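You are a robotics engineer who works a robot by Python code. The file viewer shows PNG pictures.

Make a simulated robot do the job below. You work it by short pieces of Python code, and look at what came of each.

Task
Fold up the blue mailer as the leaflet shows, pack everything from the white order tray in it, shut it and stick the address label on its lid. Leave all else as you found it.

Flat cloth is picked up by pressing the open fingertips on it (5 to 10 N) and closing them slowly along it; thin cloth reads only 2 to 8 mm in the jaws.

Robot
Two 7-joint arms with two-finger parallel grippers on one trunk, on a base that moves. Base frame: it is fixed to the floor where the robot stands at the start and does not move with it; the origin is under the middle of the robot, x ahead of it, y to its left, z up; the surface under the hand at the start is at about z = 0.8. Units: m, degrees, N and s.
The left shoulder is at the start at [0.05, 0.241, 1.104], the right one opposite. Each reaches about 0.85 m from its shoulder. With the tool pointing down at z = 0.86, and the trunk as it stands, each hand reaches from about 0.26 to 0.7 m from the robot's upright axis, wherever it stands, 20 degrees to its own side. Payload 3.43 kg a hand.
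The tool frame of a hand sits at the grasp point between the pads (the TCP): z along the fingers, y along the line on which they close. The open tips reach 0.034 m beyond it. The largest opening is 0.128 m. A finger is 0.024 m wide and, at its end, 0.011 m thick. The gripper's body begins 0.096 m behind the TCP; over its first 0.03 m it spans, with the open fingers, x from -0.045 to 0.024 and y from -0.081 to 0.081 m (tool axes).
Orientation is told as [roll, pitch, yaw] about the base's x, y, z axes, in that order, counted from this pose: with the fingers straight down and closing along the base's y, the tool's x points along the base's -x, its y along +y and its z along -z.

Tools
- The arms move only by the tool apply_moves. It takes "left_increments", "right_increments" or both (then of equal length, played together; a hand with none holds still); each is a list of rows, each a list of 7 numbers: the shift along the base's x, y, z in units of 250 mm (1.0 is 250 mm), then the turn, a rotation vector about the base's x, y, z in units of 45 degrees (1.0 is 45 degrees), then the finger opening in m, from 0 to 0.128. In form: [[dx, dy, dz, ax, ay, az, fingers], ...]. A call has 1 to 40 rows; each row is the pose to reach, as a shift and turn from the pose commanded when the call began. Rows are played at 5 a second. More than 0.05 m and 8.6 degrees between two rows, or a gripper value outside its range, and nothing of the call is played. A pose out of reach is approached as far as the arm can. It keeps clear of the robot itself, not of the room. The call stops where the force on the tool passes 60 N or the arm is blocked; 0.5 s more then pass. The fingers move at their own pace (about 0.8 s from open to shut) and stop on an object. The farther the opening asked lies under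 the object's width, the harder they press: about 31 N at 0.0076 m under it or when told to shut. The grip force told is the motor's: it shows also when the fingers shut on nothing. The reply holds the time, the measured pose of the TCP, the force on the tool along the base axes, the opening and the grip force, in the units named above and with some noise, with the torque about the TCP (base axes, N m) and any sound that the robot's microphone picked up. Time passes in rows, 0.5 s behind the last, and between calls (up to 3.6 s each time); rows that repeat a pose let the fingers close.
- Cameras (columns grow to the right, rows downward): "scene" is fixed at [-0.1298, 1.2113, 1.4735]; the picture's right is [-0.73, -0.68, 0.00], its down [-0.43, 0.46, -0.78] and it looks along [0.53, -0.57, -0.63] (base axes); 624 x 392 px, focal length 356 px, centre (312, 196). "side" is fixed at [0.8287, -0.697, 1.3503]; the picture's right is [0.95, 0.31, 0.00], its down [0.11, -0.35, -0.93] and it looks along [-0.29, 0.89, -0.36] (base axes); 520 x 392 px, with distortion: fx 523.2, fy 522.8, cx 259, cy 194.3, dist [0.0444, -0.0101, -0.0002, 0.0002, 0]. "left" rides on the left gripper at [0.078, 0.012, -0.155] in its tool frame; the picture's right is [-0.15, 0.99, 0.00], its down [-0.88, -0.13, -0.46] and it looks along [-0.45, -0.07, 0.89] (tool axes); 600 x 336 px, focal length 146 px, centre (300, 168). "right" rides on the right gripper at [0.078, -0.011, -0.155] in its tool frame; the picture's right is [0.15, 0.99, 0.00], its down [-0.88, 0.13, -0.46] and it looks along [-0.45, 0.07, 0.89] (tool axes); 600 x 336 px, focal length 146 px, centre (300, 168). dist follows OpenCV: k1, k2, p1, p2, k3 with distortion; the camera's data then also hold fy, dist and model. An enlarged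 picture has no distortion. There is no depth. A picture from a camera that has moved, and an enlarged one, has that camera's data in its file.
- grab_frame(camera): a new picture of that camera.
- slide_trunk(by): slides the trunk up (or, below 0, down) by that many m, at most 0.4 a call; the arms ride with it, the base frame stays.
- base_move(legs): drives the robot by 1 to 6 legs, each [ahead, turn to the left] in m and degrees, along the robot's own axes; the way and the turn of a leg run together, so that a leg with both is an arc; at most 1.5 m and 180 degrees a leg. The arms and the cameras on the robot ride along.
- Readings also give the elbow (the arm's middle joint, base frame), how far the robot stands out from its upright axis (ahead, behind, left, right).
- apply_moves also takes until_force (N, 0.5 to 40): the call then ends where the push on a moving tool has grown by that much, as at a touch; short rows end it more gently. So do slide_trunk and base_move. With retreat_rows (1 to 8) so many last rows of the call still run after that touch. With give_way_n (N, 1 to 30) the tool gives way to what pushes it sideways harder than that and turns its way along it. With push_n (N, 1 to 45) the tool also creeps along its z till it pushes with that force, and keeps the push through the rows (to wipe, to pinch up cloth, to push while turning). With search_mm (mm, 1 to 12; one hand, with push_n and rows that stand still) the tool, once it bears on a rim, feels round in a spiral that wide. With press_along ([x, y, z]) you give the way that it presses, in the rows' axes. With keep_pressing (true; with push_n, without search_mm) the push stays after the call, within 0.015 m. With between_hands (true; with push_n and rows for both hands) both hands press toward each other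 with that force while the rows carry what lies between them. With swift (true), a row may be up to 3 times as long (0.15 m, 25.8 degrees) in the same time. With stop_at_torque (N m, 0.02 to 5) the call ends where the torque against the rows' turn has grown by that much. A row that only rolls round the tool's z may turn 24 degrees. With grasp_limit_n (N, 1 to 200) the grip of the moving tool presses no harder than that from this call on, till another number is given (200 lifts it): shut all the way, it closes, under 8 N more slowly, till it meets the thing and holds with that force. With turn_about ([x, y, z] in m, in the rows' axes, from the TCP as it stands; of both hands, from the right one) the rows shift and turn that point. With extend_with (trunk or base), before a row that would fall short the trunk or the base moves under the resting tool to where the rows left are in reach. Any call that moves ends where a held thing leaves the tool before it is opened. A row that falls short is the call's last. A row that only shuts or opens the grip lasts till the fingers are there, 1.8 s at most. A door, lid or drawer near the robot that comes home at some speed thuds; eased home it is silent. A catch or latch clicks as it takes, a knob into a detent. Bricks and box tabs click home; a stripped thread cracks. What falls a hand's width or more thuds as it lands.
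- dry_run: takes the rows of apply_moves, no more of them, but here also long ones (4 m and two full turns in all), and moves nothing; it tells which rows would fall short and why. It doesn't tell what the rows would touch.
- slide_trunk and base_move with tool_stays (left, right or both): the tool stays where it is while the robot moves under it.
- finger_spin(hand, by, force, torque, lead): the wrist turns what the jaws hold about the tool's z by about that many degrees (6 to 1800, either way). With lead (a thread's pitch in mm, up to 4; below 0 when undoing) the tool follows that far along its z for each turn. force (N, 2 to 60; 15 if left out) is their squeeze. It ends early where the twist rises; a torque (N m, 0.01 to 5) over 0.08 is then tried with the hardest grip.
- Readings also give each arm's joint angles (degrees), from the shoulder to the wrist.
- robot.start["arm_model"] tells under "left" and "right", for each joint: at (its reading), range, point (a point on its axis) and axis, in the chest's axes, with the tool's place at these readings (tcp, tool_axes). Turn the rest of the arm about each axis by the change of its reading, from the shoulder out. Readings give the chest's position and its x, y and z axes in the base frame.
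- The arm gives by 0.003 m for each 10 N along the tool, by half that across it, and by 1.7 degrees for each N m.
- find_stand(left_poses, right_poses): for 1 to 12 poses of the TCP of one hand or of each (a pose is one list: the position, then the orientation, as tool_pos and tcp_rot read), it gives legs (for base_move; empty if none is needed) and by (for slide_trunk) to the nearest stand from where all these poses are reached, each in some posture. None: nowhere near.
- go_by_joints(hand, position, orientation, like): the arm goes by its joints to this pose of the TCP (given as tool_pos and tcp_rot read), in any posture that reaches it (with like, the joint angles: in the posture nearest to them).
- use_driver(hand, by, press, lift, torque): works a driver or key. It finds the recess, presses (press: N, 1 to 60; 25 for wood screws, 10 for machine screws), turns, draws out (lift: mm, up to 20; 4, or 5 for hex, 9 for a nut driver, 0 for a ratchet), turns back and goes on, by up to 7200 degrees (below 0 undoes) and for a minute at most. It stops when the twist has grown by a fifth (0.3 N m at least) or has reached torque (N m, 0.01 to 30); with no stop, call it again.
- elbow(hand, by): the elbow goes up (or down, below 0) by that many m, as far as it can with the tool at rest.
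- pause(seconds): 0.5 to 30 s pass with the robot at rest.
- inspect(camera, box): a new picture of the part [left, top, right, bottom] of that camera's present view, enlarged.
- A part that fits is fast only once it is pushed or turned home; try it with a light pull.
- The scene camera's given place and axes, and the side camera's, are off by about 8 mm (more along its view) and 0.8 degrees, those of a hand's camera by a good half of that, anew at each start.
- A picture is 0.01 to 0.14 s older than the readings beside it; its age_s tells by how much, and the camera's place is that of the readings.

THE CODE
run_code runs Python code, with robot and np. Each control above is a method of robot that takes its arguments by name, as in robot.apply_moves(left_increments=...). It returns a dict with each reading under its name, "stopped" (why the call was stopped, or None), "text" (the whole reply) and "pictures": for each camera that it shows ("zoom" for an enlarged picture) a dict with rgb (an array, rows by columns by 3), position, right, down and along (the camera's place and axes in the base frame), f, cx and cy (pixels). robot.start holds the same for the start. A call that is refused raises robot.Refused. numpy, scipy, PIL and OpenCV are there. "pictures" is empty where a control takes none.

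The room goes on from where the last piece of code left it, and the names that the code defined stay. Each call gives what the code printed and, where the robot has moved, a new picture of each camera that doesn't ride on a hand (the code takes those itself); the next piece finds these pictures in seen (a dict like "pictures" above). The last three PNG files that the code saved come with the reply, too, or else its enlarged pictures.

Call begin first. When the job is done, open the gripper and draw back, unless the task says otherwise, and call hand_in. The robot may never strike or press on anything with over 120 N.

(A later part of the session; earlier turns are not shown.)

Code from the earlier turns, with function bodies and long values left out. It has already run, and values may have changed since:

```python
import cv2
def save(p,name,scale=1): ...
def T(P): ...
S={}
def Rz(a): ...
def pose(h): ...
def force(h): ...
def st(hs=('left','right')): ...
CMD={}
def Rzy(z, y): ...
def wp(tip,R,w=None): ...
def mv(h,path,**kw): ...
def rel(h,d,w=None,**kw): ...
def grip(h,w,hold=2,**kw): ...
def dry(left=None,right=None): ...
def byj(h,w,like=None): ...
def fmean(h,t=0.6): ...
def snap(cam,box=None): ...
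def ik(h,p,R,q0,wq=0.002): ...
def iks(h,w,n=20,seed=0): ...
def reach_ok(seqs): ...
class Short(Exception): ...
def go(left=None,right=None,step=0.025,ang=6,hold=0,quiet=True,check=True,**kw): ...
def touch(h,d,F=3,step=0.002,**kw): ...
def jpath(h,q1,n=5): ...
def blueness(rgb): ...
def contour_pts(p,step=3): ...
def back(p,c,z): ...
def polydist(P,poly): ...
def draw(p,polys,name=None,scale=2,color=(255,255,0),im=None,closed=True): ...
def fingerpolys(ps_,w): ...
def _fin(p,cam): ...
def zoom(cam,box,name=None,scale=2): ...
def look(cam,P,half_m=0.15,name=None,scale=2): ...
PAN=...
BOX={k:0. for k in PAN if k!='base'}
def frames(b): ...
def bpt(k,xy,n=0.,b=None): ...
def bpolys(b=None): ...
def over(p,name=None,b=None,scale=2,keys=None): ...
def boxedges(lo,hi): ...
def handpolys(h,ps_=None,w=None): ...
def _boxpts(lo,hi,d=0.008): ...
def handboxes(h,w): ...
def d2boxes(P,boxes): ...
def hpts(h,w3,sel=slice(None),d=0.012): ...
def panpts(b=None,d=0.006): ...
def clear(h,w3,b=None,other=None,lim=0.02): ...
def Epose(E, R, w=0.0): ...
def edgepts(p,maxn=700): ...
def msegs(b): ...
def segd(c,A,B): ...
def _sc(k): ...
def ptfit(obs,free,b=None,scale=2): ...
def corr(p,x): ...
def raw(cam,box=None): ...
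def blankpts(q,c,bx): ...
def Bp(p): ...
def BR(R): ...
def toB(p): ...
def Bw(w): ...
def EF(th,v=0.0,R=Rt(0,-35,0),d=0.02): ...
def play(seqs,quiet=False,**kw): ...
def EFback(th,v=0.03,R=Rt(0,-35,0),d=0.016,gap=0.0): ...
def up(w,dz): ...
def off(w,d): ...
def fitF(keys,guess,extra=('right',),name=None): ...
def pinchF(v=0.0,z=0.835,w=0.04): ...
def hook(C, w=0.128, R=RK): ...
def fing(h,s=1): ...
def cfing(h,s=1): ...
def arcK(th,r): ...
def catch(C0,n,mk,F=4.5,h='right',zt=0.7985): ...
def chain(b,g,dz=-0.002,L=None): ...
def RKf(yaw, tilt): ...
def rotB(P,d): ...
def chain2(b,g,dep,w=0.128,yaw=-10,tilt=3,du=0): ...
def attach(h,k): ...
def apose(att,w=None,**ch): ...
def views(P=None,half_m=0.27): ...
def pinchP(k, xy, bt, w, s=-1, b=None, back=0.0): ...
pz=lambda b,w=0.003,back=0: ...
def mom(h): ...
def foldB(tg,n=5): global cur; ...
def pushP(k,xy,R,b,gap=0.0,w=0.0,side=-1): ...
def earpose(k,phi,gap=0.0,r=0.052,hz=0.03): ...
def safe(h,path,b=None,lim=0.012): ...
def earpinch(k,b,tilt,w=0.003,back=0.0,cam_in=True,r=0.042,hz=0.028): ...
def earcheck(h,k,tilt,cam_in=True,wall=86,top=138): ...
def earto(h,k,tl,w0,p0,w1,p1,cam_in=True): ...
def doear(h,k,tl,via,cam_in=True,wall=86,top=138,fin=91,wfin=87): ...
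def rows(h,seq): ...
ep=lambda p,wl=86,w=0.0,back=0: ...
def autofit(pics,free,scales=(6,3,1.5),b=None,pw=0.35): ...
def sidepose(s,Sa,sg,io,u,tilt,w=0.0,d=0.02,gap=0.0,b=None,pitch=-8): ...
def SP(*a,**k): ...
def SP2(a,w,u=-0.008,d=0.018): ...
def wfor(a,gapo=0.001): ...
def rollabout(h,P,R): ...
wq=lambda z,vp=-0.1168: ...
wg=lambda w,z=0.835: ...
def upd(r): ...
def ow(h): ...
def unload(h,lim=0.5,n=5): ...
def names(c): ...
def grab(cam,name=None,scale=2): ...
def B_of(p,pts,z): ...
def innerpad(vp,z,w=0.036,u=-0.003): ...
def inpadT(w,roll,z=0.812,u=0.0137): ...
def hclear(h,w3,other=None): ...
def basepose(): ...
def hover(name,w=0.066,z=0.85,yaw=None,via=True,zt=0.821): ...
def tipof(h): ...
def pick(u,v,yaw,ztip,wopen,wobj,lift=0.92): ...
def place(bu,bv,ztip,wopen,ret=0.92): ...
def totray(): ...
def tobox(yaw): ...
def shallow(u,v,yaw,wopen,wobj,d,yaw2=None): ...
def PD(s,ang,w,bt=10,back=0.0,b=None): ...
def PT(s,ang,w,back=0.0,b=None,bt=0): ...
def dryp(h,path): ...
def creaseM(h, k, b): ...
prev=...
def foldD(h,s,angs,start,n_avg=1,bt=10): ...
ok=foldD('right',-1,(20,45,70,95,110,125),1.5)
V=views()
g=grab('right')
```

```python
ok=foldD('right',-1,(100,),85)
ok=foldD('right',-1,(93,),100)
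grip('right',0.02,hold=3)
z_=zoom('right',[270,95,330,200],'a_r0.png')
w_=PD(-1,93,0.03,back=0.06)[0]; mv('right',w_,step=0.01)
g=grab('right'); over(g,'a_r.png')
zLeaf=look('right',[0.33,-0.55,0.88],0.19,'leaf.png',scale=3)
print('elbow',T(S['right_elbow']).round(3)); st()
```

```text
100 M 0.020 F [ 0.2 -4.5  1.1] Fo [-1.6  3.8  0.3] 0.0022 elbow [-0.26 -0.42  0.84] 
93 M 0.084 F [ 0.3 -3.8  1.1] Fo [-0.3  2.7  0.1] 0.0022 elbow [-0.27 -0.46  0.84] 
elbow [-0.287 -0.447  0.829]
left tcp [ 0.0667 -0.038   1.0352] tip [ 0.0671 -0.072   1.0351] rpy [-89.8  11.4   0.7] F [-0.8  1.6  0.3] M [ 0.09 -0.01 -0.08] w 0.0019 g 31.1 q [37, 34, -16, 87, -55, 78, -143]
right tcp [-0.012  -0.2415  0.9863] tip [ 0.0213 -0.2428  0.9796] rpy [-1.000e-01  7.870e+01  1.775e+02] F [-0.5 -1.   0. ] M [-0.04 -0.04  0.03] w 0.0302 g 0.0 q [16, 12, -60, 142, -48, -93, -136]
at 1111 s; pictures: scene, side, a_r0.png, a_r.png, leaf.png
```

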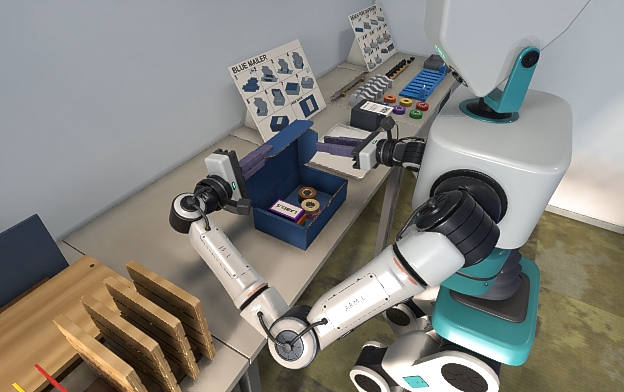

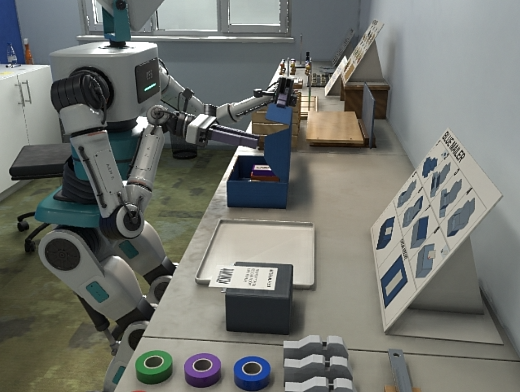

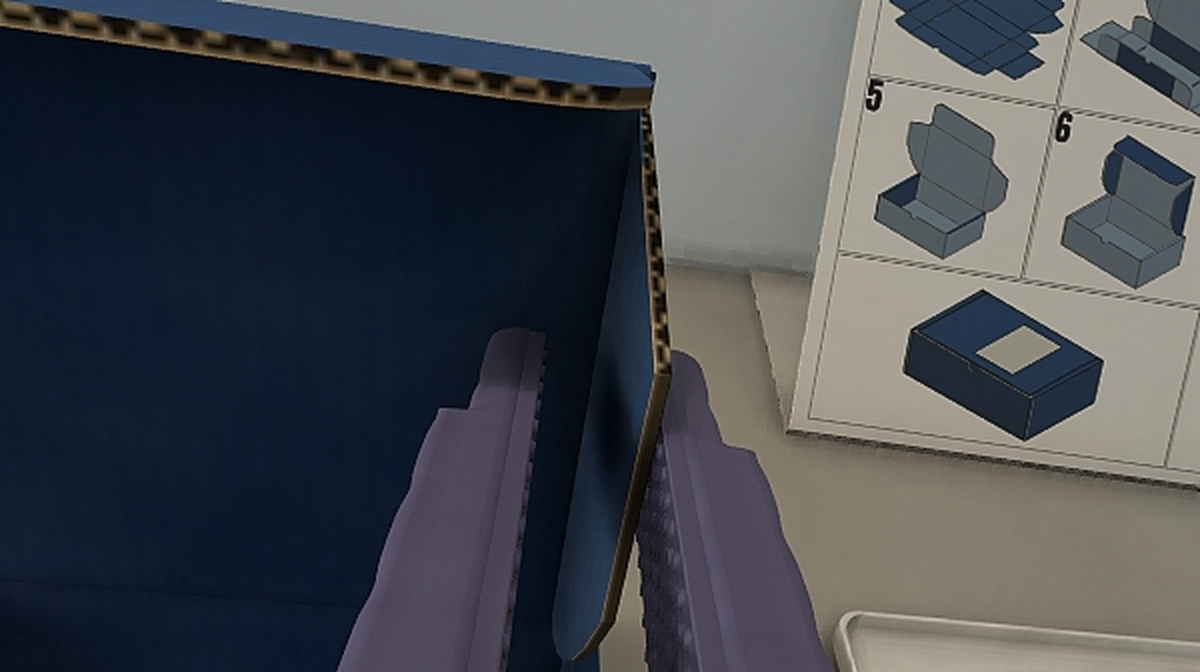

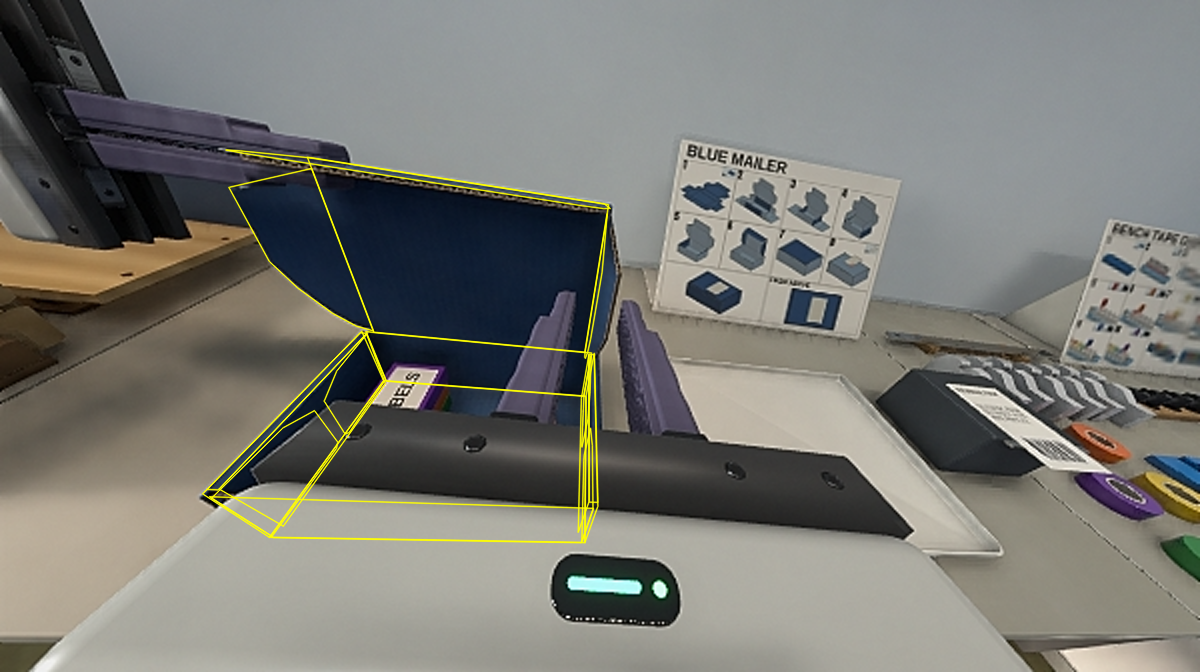

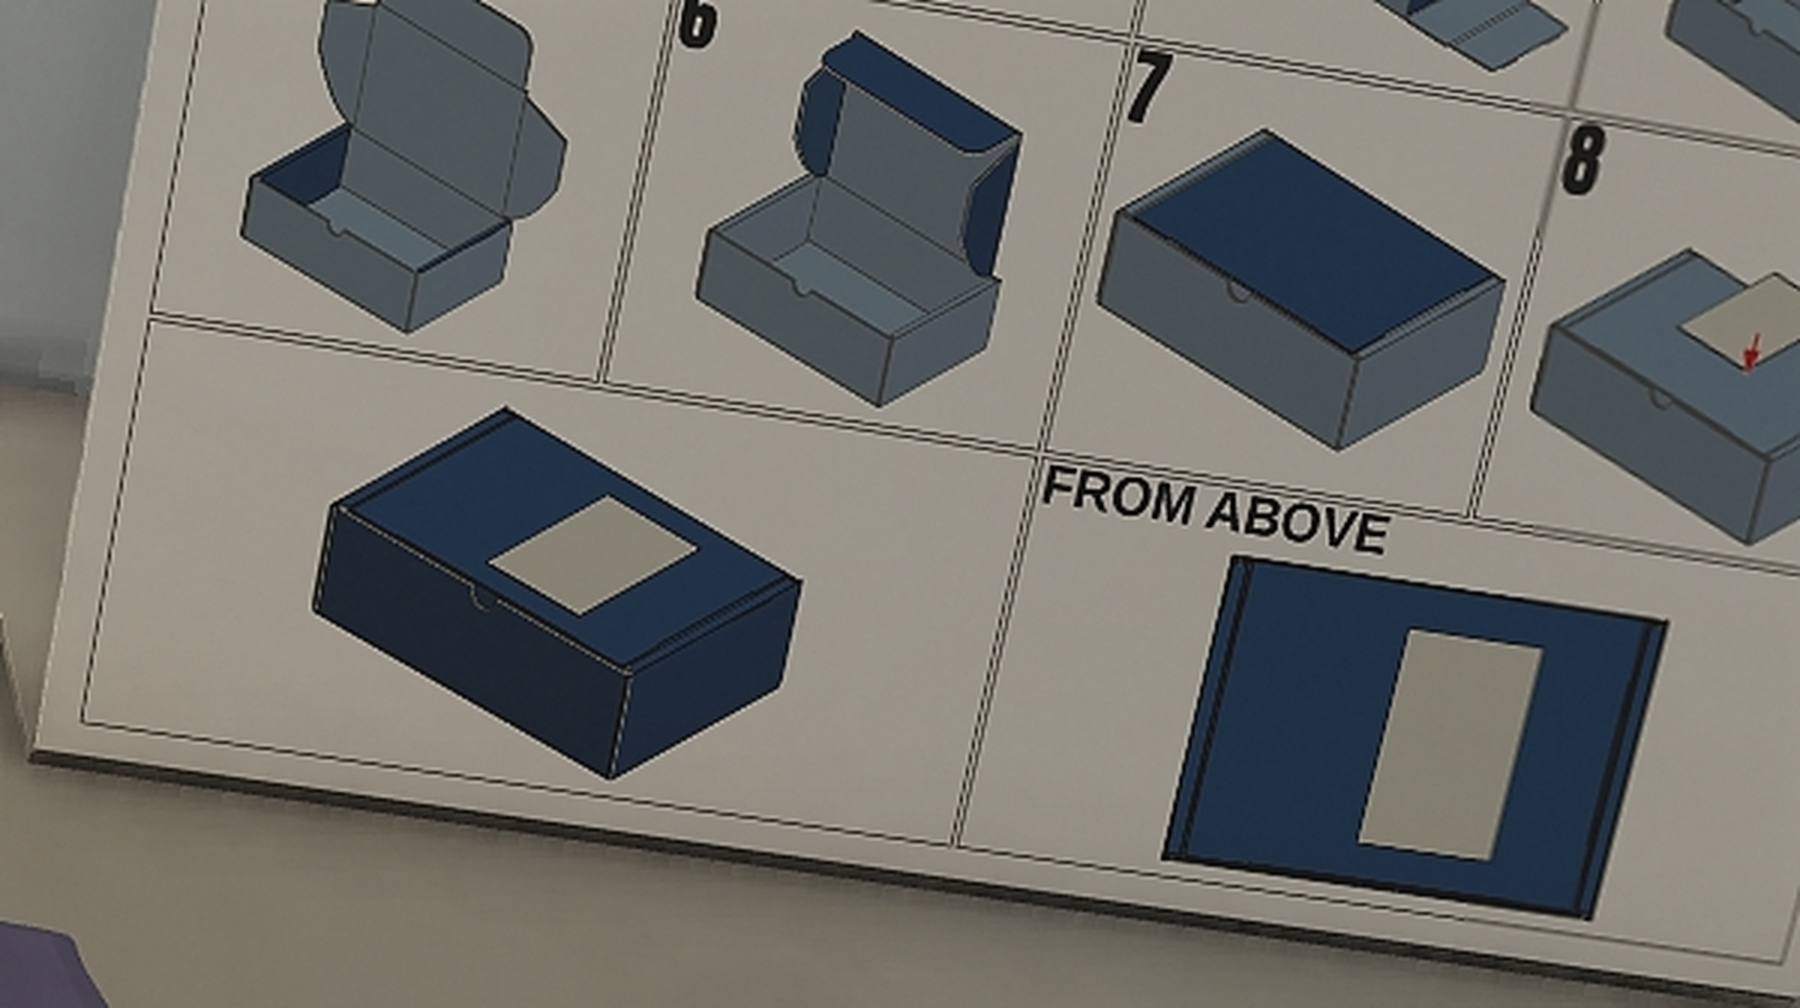

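```python
Hm=cv2.getPerspectiveTransform(np.float32([(1232,555),(1669,622),(1592,919),(1162,858)]),np.float32([(0.08,0.12),(0.08,-0.12),(-0.08,-0.12),(-0.08,0.12)]))
LAB=cv2.perspectiveTransform(np.float32([[(1408,628),(1545,648),(1491,862),(1357,843)]]),Hm)[0]; print(LAB.round(4),LAB.mean(0))
zz=look('right',bpt('DR',(0.24,-0.15)),0.13)
polys=[]
for a in (75,85,95):
    polys.append(bpolys(dict(BOX,DR=a))['DR'])
polys.append(bpolys(BOX)['lid']); polys.append(bpolys(BOX)['SR'])
draw(zz,polys,'a_r.png',2); save(zz,'a_r0.png',2)
```

```text
[[ 0.0568  0.0184]
 [ 0.0571 -0.0572]
 [-0.0576 -0.0571]
 [-0.0577  0.0177]] [-0.00033478 -0.01954957]
at 1111 s; pictures: a_r.png, a_r0.png
```

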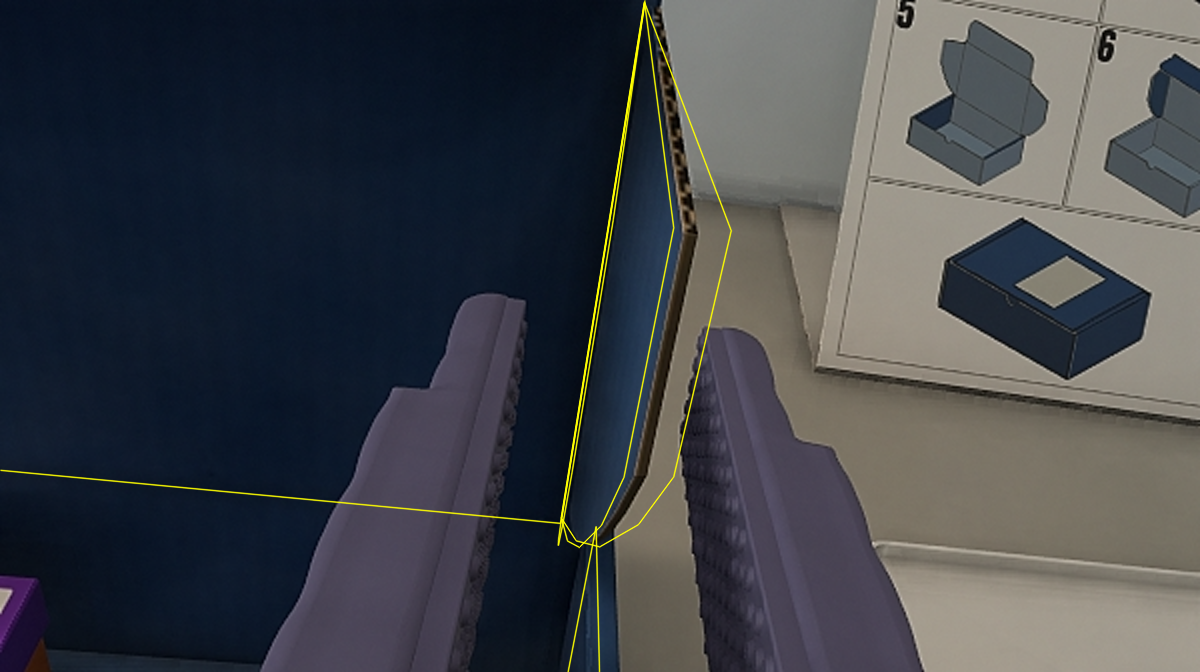

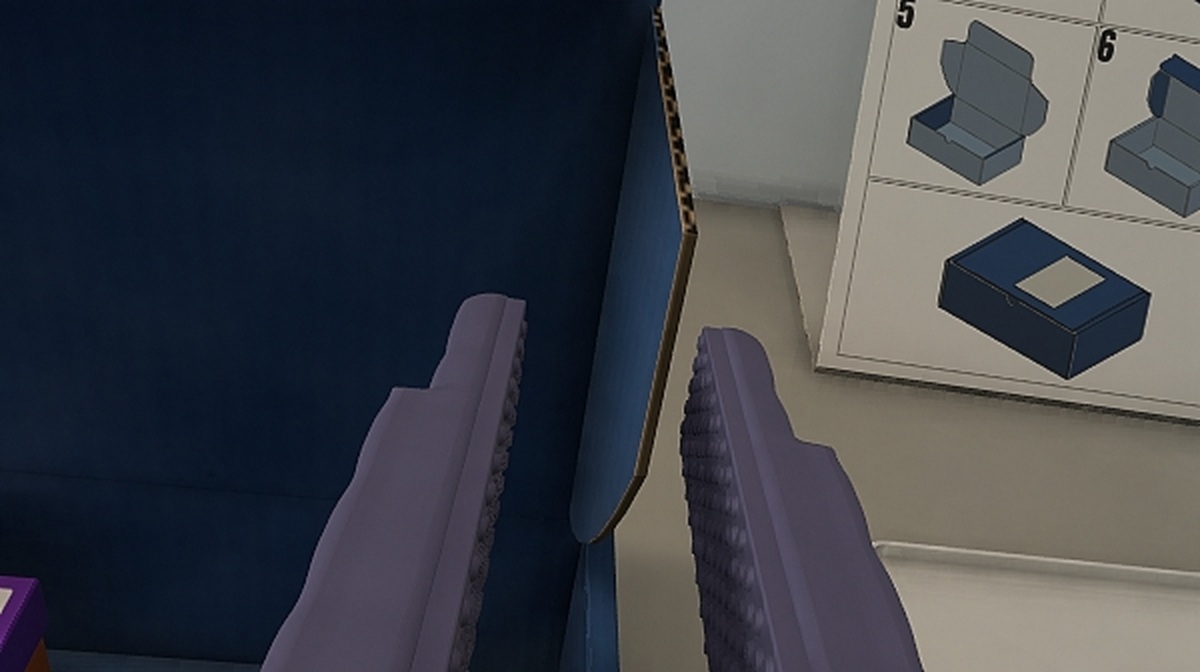

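```python
BOX.update(v=-0.1400,DR=85)
def pushD(s,a,ta=92,d=0.05,gap=0.0,bt=10,back=0.0):
    n='DL' if s>0 else 'DR'; bb=dict(BOX,**{n:a}); Rk,t=frames(bb)[n]; o=-Rk[:,2]
    R_=PD(s,ta,0.0,bt=bt)[0][1]; yo=R_[:,1]*np.sign(R_[:,1]@o)
    C=Rk@np.array([0.245,s*(0.108145+d),0])+t+o*(0.0015+gap)
    return wp(C+0.011*yo-back*R_[:,2],R_,0.0),bb
pth=[pushD(-1,85,gap=0.012,back=0.035)[0],pushD(-1,85,gap=0.012)[0]]
w0=pth[0]; safe('right',[(w0[0],w0[1],0.03),w0,pth[1]])
for a in (100,120,138):
    w_,bb=pushD(-1,a); print(a,clear('right',w_,bb))
mv('right',(w0[0],w0[1],0.0),step=0.01,hold=2); mv('right',pth[1],step=0.01)
for a in (90,100,110,120,130,138):
    w_,bb=pushD(-1,a); r=mv('right',w_,step=0.004,hold=1); print(a,force('right').round(1),force('left').round(1),T(S['right_elbow']).round(2))
zz=look('right',bpt('DR',(0.24,-0.13)),0.15); draw(zz,[bpolys(dict(BOX,DR=138))['DR']],'a_r0.png',2)
mv('right',[pushD(-1,a)[0] for a in (125,110,95)]+[pushD(-1,90,gap=0.012)[0],pushD(-1,90,gap=0.012,back=0.03)[0]],step=0.006)
zz=look('right',bpt('DR',(0.24,-0.15)),0.13)
draw(zz,[bpolys(dict(BOX,DR=a))['DR'] for a in (85,95)],'a_r.png',2)
```

```text
min clearance {'DR.f': 12}
100 {'DR.f': 2}
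120 {'DR.f': 2}
138 {'DR.f': 2}
Traceback (most recent call last):
  File "code148", line 12, in <module>
    mv('right',(w0[0],w0[1],0.0),step=0.01,hold=2); mv('right',pth[1],step=0.01)
    ~~^^^^^^^^^^^^^^^^^^^^^^^^^^^^^^^^^^^^^^^^^^^^
  File "code8", line 61, in mv
    def mv(h,path,**kw): return go(**{h:path},**kw)
                                ~~^^^^^^^^^^^^^^^^^
  File "code13", line 12, in go
    if not ok: raise Short(t)
               ^^^^^^^^^^^^^^
Short: right hand would fall short: row 2, 3, 4, 5, 6 (row 2: joint 4 at its end (1 is at the shoulder); short by 0.004 m and 0.0 degrees; the last pose is in reach with the trunk moved by 0.05 m; with extend_with the robot looks for a place from which the rows are in reach)
at 1111 s; pictures: scene, side
```

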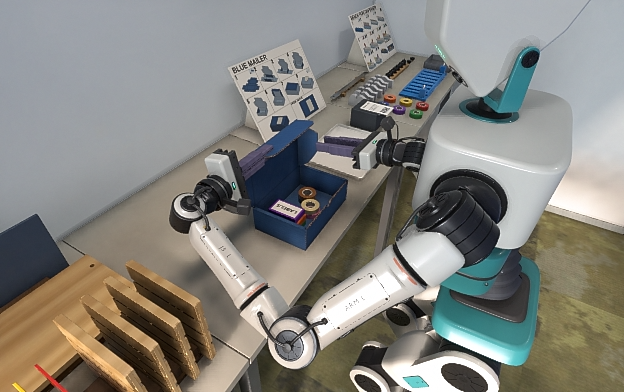

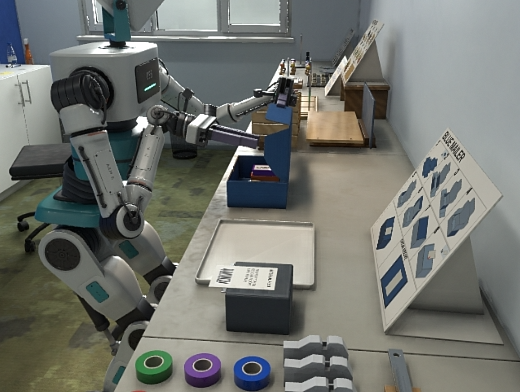

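```python
TA=97
pth=[pushD(-1,85,ta=TA,gap=0.012,back=0.022)[0],pushD(-1,85,ta=TA,gap=0.012)[0]]
w0=pth[0]; safe('right',[(w0[0],w0[1],0.0),pth[1]])
print(dryp('right',pth+[pushD(-1,a,ta=TA)[0] for a in (90,110,125,138)]))
mv('right',(w0[0],w0[1],0.0),step=0.01,hold=2); mv('right',pth[1],step=0.01)
for a in (90,100,110,120,130,138):
    w_,bb=pushD(-1,a,ta=TA); r=mv('right',w_,step=0.004,hold=1); print(a,force('right').round(1),force('left').round(1),T(S['right_elbow']).round(2))
zz=look('right',bpt('DR',(0.24,-0.13)),0.15); draw(zz,[bpolys(dict(BOX,DR=138))['DR']],'a_r0.png',2)
mv('right',[pushD(-1,a,ta=TA)[0] for a in (125,110,95)]+[pushD(-1,90,ta=TA,gap=0.012)[0],pushD(-1,90,ta=TA,gap=0.012,back=0.02)[0]],step=0.006)
zz=look('right',bpt('DR',(0.24,-0.15)),0.13)
draw(zz,[bpolys(dict(BOX,DR=a))['DR'] for a in (85,95)],'a_r.png',2)
```

```text
min clearance {'DR.f': 8}
('every row is in reach', 6)
90 [0.6 0.2 0.2] [-0.3  1.  -0.1] [-0.28 -0.45  0.83]
100 [ 0.9 -0.8 -0.2] [-0.7  1.   0.3] [-0.28 -0.45  0.83]
110 [ 0.3 -1.1 -0.3] [0.3 1.7 1.5] [-0.28 -0.44  0.83]
120 [-0.3 -1.2 -0.4] [0.1 1.6 0.1] [-0.27 -0.43  0.83]
130 [-0.3 -2.9 -0.3] [0.6 2.  0.4] [-0.27 -0.42  0.84]
138 [-0.8 -3.1 -0.6] [0.  3.  1.6] [-0.26 -0.42  0.83]
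at 1123 s; pictures: scene, side, a_r0.png, a_r.png
```

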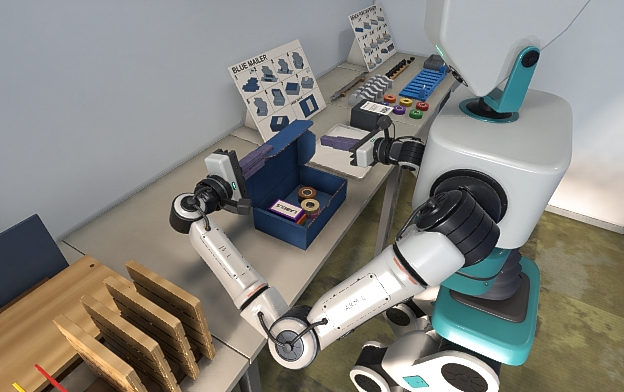

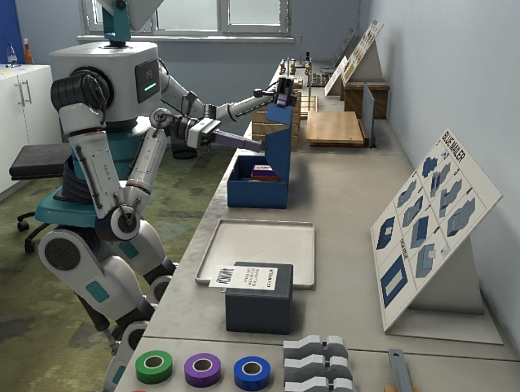

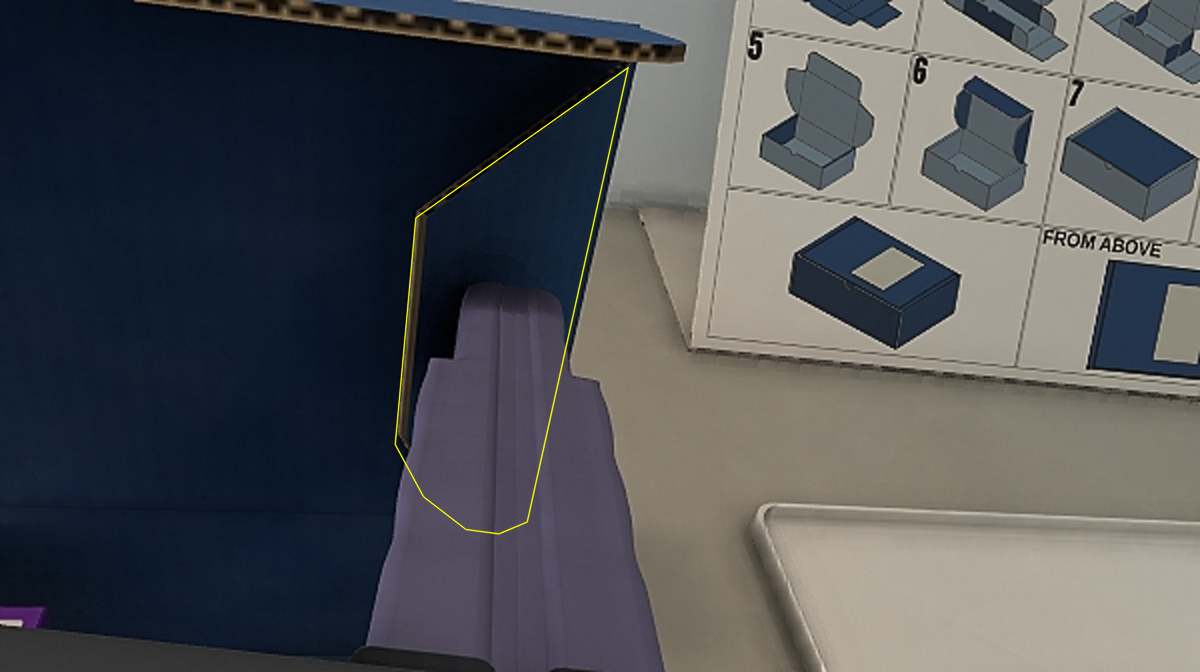

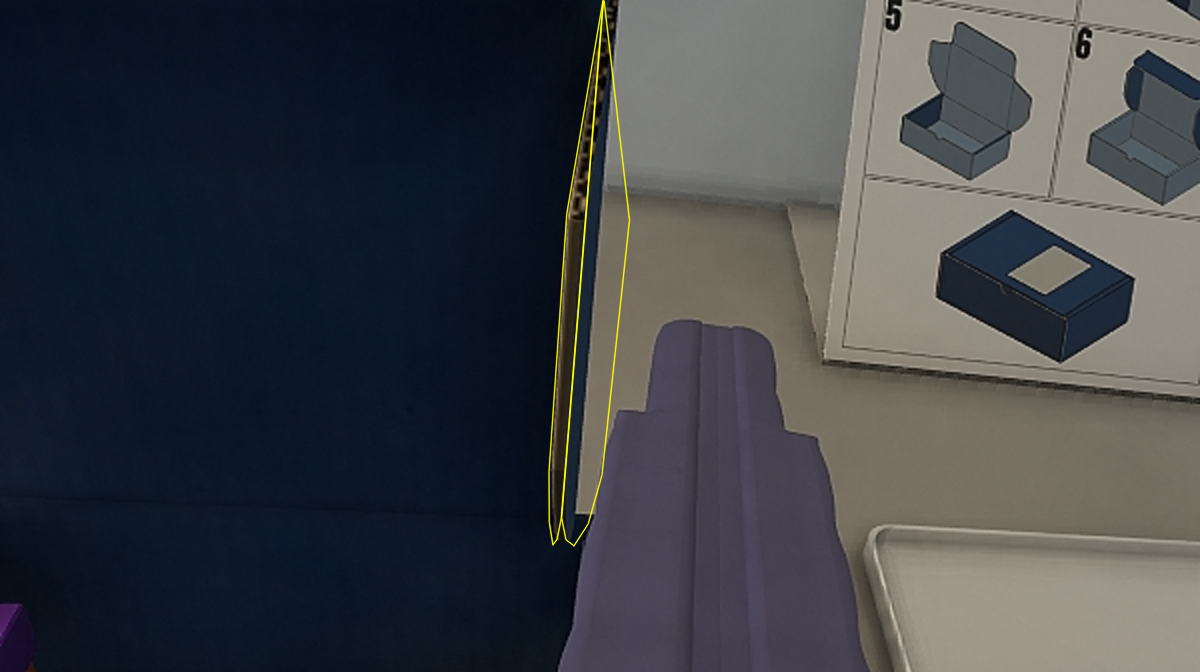

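```python
BOX.update(DR=94)
def elb(h): return T(S[h+'_elbow']).round(3)
def Rside(s,ta,bt): return PD(s,ta,0.0,bt=bt)[0][1]
w1=wp(Bp([0.02,-0.15,0.985]),Rside(-1,75,15),0.0)
w2=wp(Bp([0.02,-0.165,1.0]),Rside(-1,50,15),0.0)
print(dryp('right',[w1,w2]))
safe('right',[w1,w2])
mv('right',w1,ang=5); print(elb('right'),S['right_joint angles'])
r=upd(robot.elbow(hand='right',by=0.2)); print(r['stopped'],elb('right'),S['right_joint angles'])
print([l for l in r['text'].split('\n') if 'elbow' in l or 'stopped' in l])
st()
```

```text
('right hand would fall short: row 1, 2, 3, 4 (row 1: joint 4 at its end (1 is at the shoulder); short by 0.013 m and 8.0 degrees; another posture of the arm reaches the last pose; with extend_with the robot looks for a place from which the rows are in reach)', 4)
min clearance {}
Traceback (most recent call last):
  File "code150", line 9, in <module>
    mv('right',w1,ang=5); print(elb('right'),S['right_joint angles'])
    ~~^^^^^^^^^^^^^^^^^^
  File "code8", line 61, in mv
    def mv(h,path,**kw): return go(**{h:path},**kw)
                                ~~^^^^^^^^^^^^^^^^^
  File "code13", line 12, in go
    if not ok: raise Short(t)
               ^^^^^^^^^^^^^^
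Short: right hand would fall short: row 2, 3, 4, 5 (row 2: joint 4 at its end (1 is at the shoulder); short by 0.01 m and 5.0 degrees; the last pose is in reach with the trunk moved by 0.1 m; with extend_with the robot looks for a place from which the rows are in reach)
at 1123 s; pictures: scene, side
```

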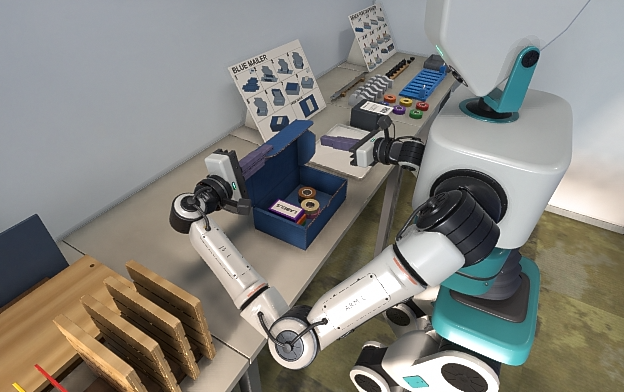

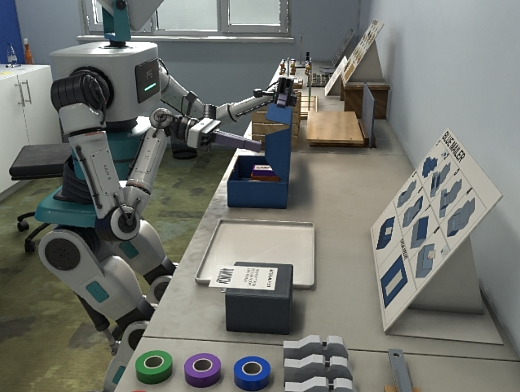

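```python
w0=wp(Bp([0.07,-0.145,0.975]),Rside(-1,95,10),0.0)
w1=wp(Bp([0.085,-0.155,0.98]),Rside(-1,75,12),0.0)
w2=wp(Bp([0.08,-0.165,0.99]),Rside(-1,50,12),0.0)
print(dryp('right',[w0,w1,w2])); safe('right',[w0,w1,w2])
mv('right',w0,ang=5); print(elb('right'),S['right_joint angles'])
r=upd(robot.elbow(hand='right',by=0.15)); print(r['stopped'],elb('right'),S['right_joint angles'])
mv('right',w1,ang=5); print(elb('right'),S['right_joint angles'])
r=upd(robot.elbow(hand='right',by=0.15)); print(r['stopped'],elb('right'),S['right_joint angles'])
print([l for l in r['text'].split('\n') if 'elbow' in l or 'stopped' in l])
st()
```

```text
('every row is in reach', 5)
min clearance {}
[-0.272 -0.479  0.842] [19.3, 17.2, -47.5, 135.8, -35.8, -85.5, -133.6]
None [-0.15  -0.561  0.993] [60.9, 34.7, -85.2, 136.2, -15.5, -104.2, -95.9]
[-0.219 -0.656  1.048] [65.1, 59.0, -83.3, 139.3, -4.4, -64.5, -96.1]
None [-0.201 -0.654  1.108] [87.3, 57.4, -108.0, 138.9, -6.9, -65.8, -82.2]
['left_elbow: [0.0911, 1.0038, 0.9269]', 'right_elbow: [0.2909, 0.1217, 1.1081]']
left tcp [ 0.0663 -0.0387  1.0354] tip [ 0.0668 -0.0726  1.0353] rpy [-89.9  11.4   0.9] F [0.4 0.2 0.8] M [0.13 0.03 0.03] w 0.0019 g 30.8 q [36, 34, -16, 87, -55, 78, -144]
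right tcp [ 0.0727 -0.3022  0.9884] tip [ 0.1044 -0.2933  0.9804] rpy [  -2.4   76.3 -166.7] F [ 1.4 -0.4 -0.6] M [ 0.02  0.01 -0.01] w 0.0 g 23.2 q [87, 57, -108, 139, -7, -66, -82]
at 1128 s; pictures: scene, side
```

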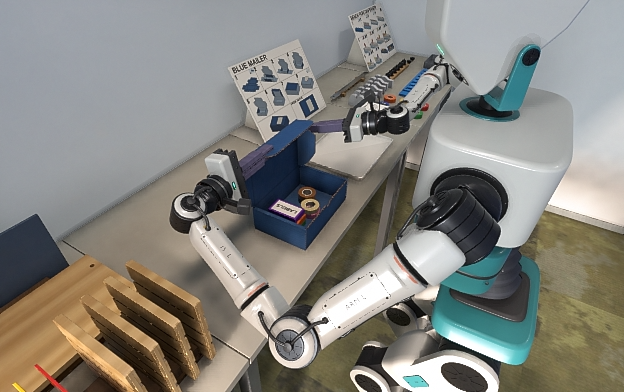

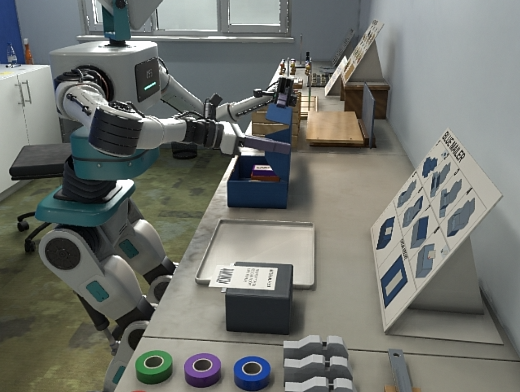

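```python
def PTr(ang,w,back=0.0,d=0.044,vv=0.045,b=None):
    bb=dict(b or BOX,tuck=ang); p_,R_,_=pinchP('tuck',(0.306+d,-vv),0,w,-1,bb,back); return (p_,R_@Rz(180),w)
w2=wp(Bp([0.08,-0.165,1.0]),Rside(-1,45,8),0.0)
w3=wp(Bp([0.06,-0.17,1.02]),Rside(-1,0,0),0.0)
w4=PTr(80,0.016,back=0.095)
print(w4[1].round(2))
print(dryp('right',[w2,w3,w4,PTr(80,0.016)])); safe('right',[w2,w3,w4]); print(clear('right',PTr(80,0.016)))
for w_ in (w2,w3,w4):
    mv('right',w_,ang=6); print(elb('right'),S['right_joint angles'])
zz=look('right',bpt('tuck',(0.34,-0.10)),0.13); over(zz,'a_r.png',keys=['tuck','DR','lid'])
```

```text
[[ 0.98 -0.2  -0.01]
 [ 0.01 -0.    1.  ]
 [-0.2  -0.98  0.  ]]
('every row is in reach', 12)
min clearance {}
{'tuck.f': 8, 'DR.f': 2}
[-0.301 -0.701  1.1  ] [71.5, 77.5, -87.0, 124.2, -35.9, -2.1, -64.2]
[-0.214 -0.633  1.005] [50.7, 50.5, -45.5, 74.7, -27.0, 77.1, -83.6]
[-0.221 -0.653  1.048] [62.2, 57.7, -65.7, 84.8, -14.0, 66.4, 10.9]
at 1136 s; pictures: scene, side, a_r.png
```

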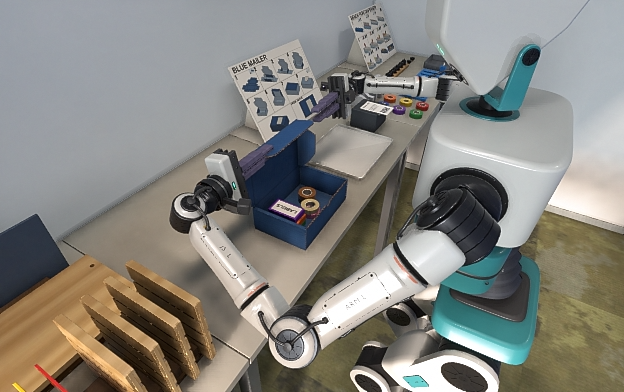

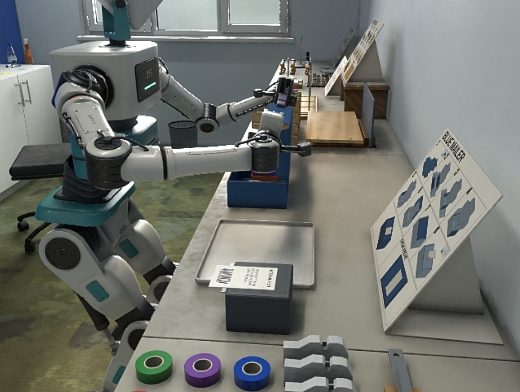

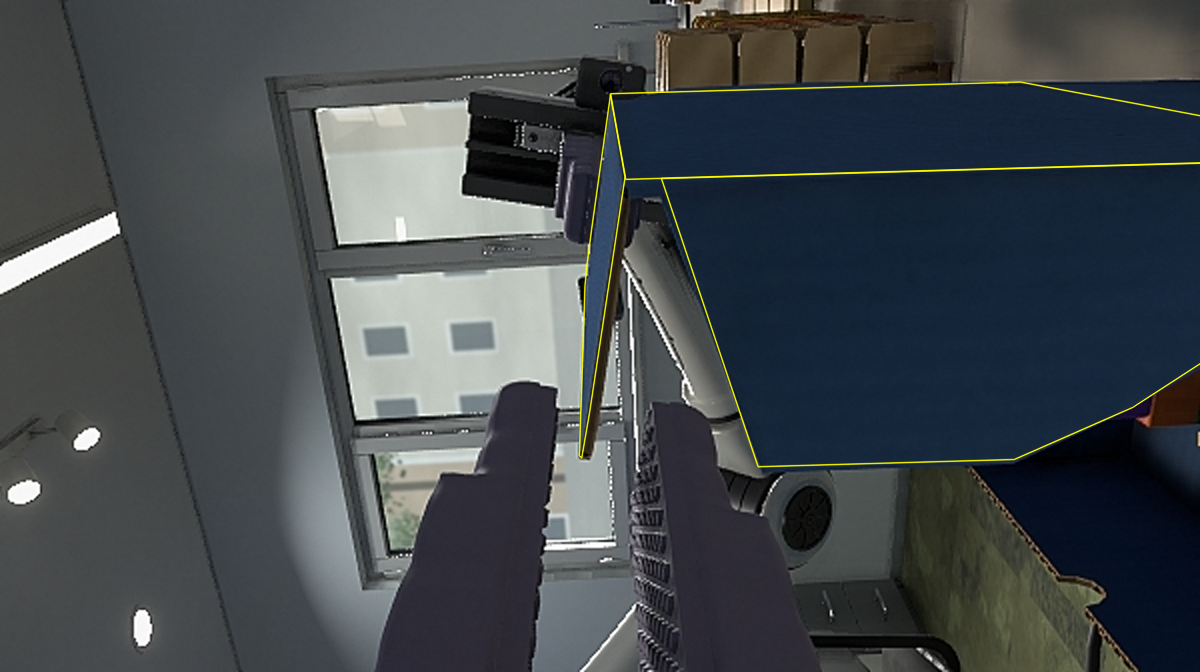

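```python
print(clear('right',PTr(80,0.013,d=0.048,vv=0.04)))
mv('right',PTr(80,0.013,back=0.085,d=0.048,vv=0.04),hold=3); print(ow('right'))
r=mv('right',PTr(80,0.013,d=0.048,vv=0.04),step=0.008,until_force=4); print(r['stopped'],force('right').round(1))
grip('right',0.0,hold=3); print(ow('right'),force('right').round(1),force('left').round(1))
grip('left',0.02,hold=3)
w_=PT(1,80,0.02,back=0.075)[0]; mv('left',w_,step=0.012); print(elb('left'))
pl=[PT(1,40,0.03,back=0.085)[0],PD(1,0,0.035,bt=25,back=0.075)[0]]
safe('left',pl); print(dryp('left',pl+[PD(1,0,0.035,bt=25)[0]]+[PD(1,a,0.0,bt=25-a/9)[0] for a in (30,60,90)]))
st()
```

```text
{'tuck.f': 6, 'DR.f': 5}
0.0129
None [-0.3  0.3  0.3]
0.0022 [-0.5  0.8  0. ] [-0.1  0.3  2. ]
[-0.222  0.273  0.941]
min clearance {'wood': 0}
('every row is in reach', 12)
left tcp [0.0649 0.0349 1.0359] tip [6.5400e-02 9.0000e-04 1.0358e+00] rpy [-89.9  11.5   0.9] F [-0.6  0.6  0.2] M [ 0.01 -0.01  0.03] w 0.0197 g 0.1 q [36, 39, -11, 80, -50, 87, -147]
right tcp [ 0.0567 -0.2146  1.0397] tip [ 0.0563 -0.1806  1.0397] rpy [ -90.   -12.3 -179.4] F [-0.6 -0.2  0.1] M [-0.05  0.11  0.03] w 0.0022 g 31.0 q [63, 50, -68, 92, -18, 51, 15]
at 1145 s; pictures: scene, side
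```

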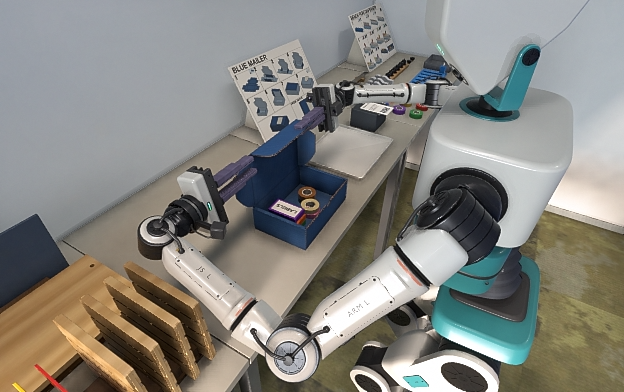

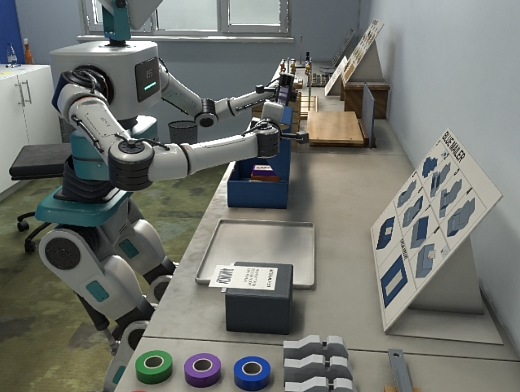

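```python
zz=look('scene',[0.0,0.33,0.95],0.25,'a_sc0.png')
rel('left',[0,-0.01,0.09]); print(elb('left'))
r=upd(robot.elbow(hand='left',by=0.15)); print(r['stopped'],elb('left'),S['left_joint angles'])
g=grab('scene')
a0=robot.start['pictures']['scene']['rgb'][230:392,0:260]; a1=g['rgb'][230:392,0:260]
save(np.hstack([a0,a1]),'cmp.png',3)
```

```text
[-0.194  0.273  0.972]
None [-0.226  0.346  1.113] [84.1, 63.2, -81.6, 84.0, -4.1, 68.6, -165.4]
at 1149 s; pictures: scene, side, a_sc0.png, cmp.png
```

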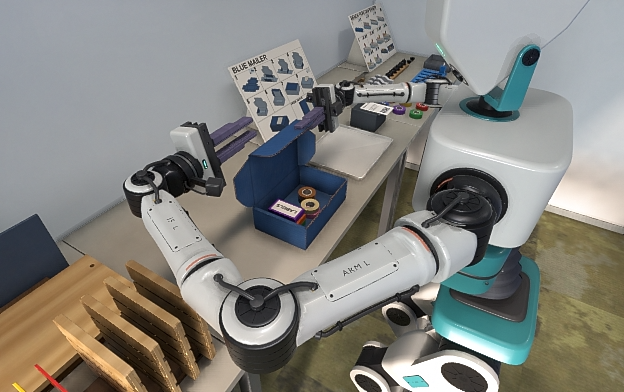

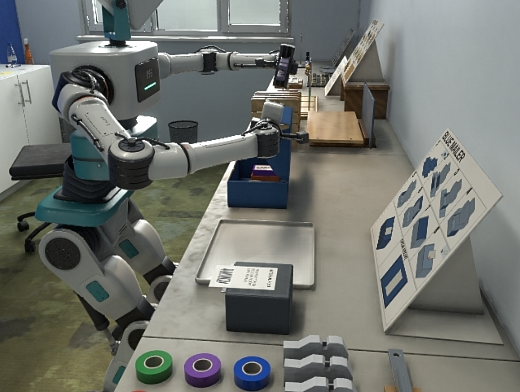

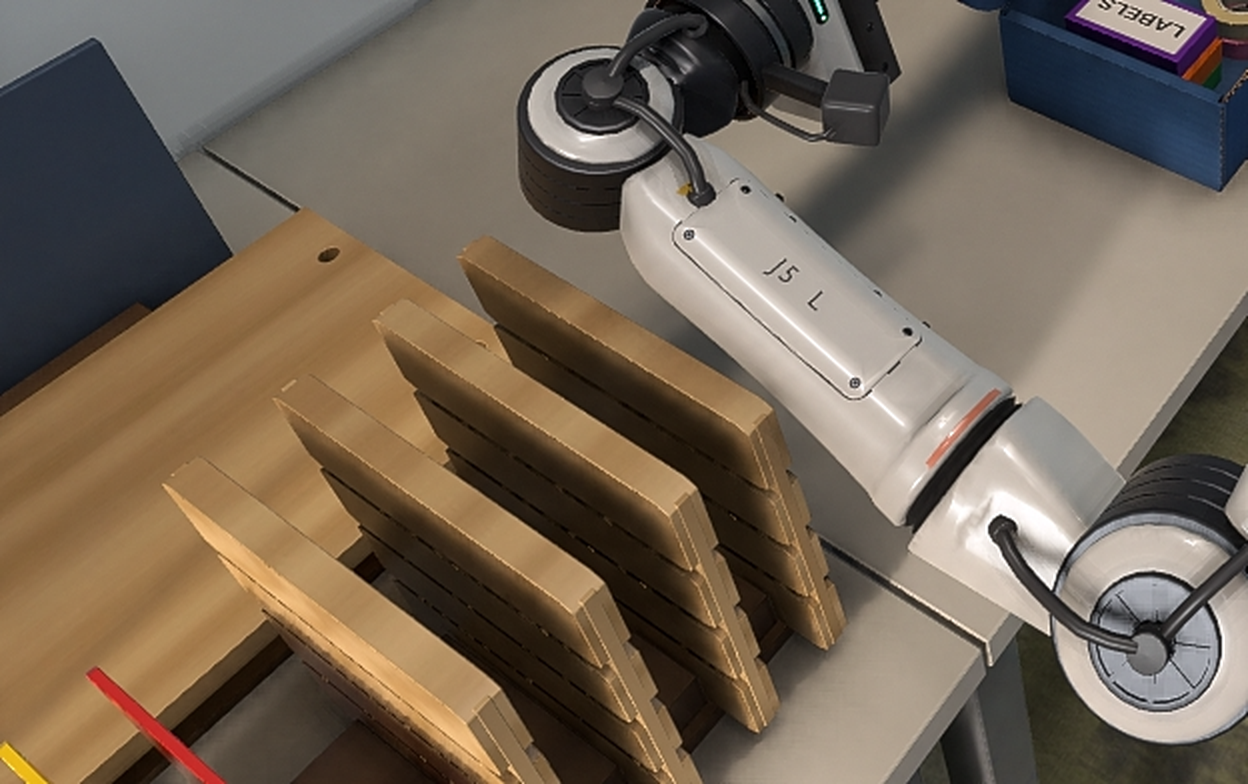

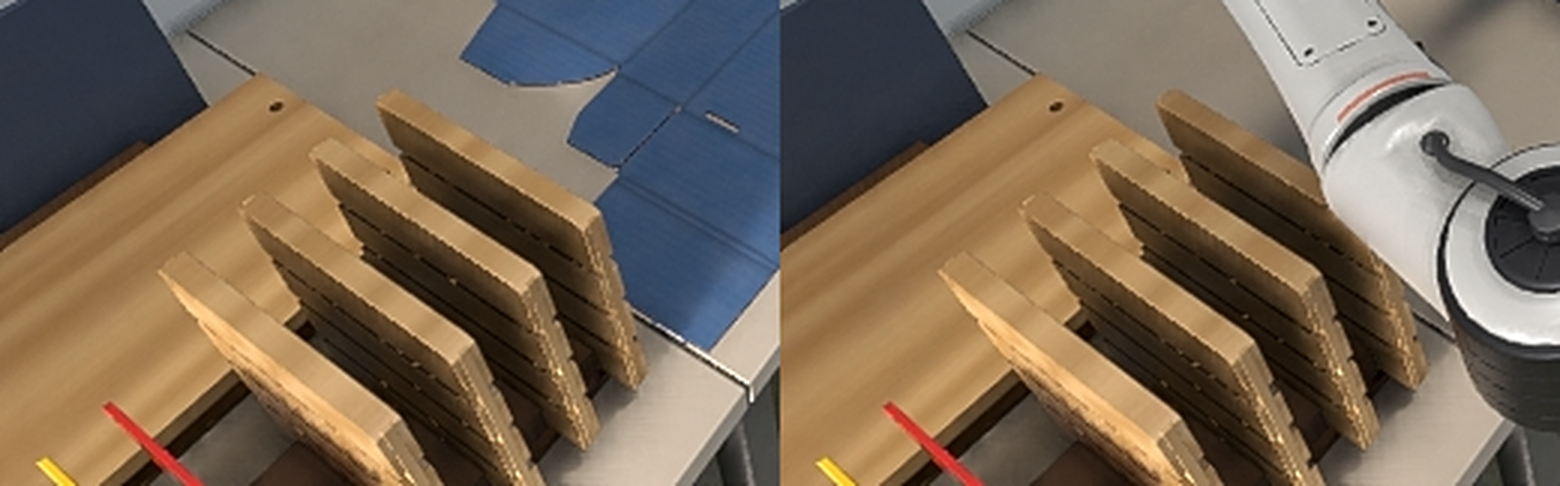

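```python
p_,R_=CMD['left']
pl=[(p_+[0.02,0.01,-0.02],PD(1,0,0.035,bt=15)[0][1],0.035),PD(1,0,0.035,bt=28,back=0.075)[0]]
safe('left',pl); mv('left',pl,ang=6); print(elb('left'),S['left_joint angles'])
zz=look('left',bpt('DL',(0.25,0.15)),0.13); over(zz,'a_l.png',keys=['tuck','DL','lid'])
```

```text
min clearance {}
[-0.197  0.328  1.16 ] [102.9, 56.0, -110.6, 67.8, -16.9, 78.7, -89.4]
at 1153 s; pictures: scene, side, a_l.png
```

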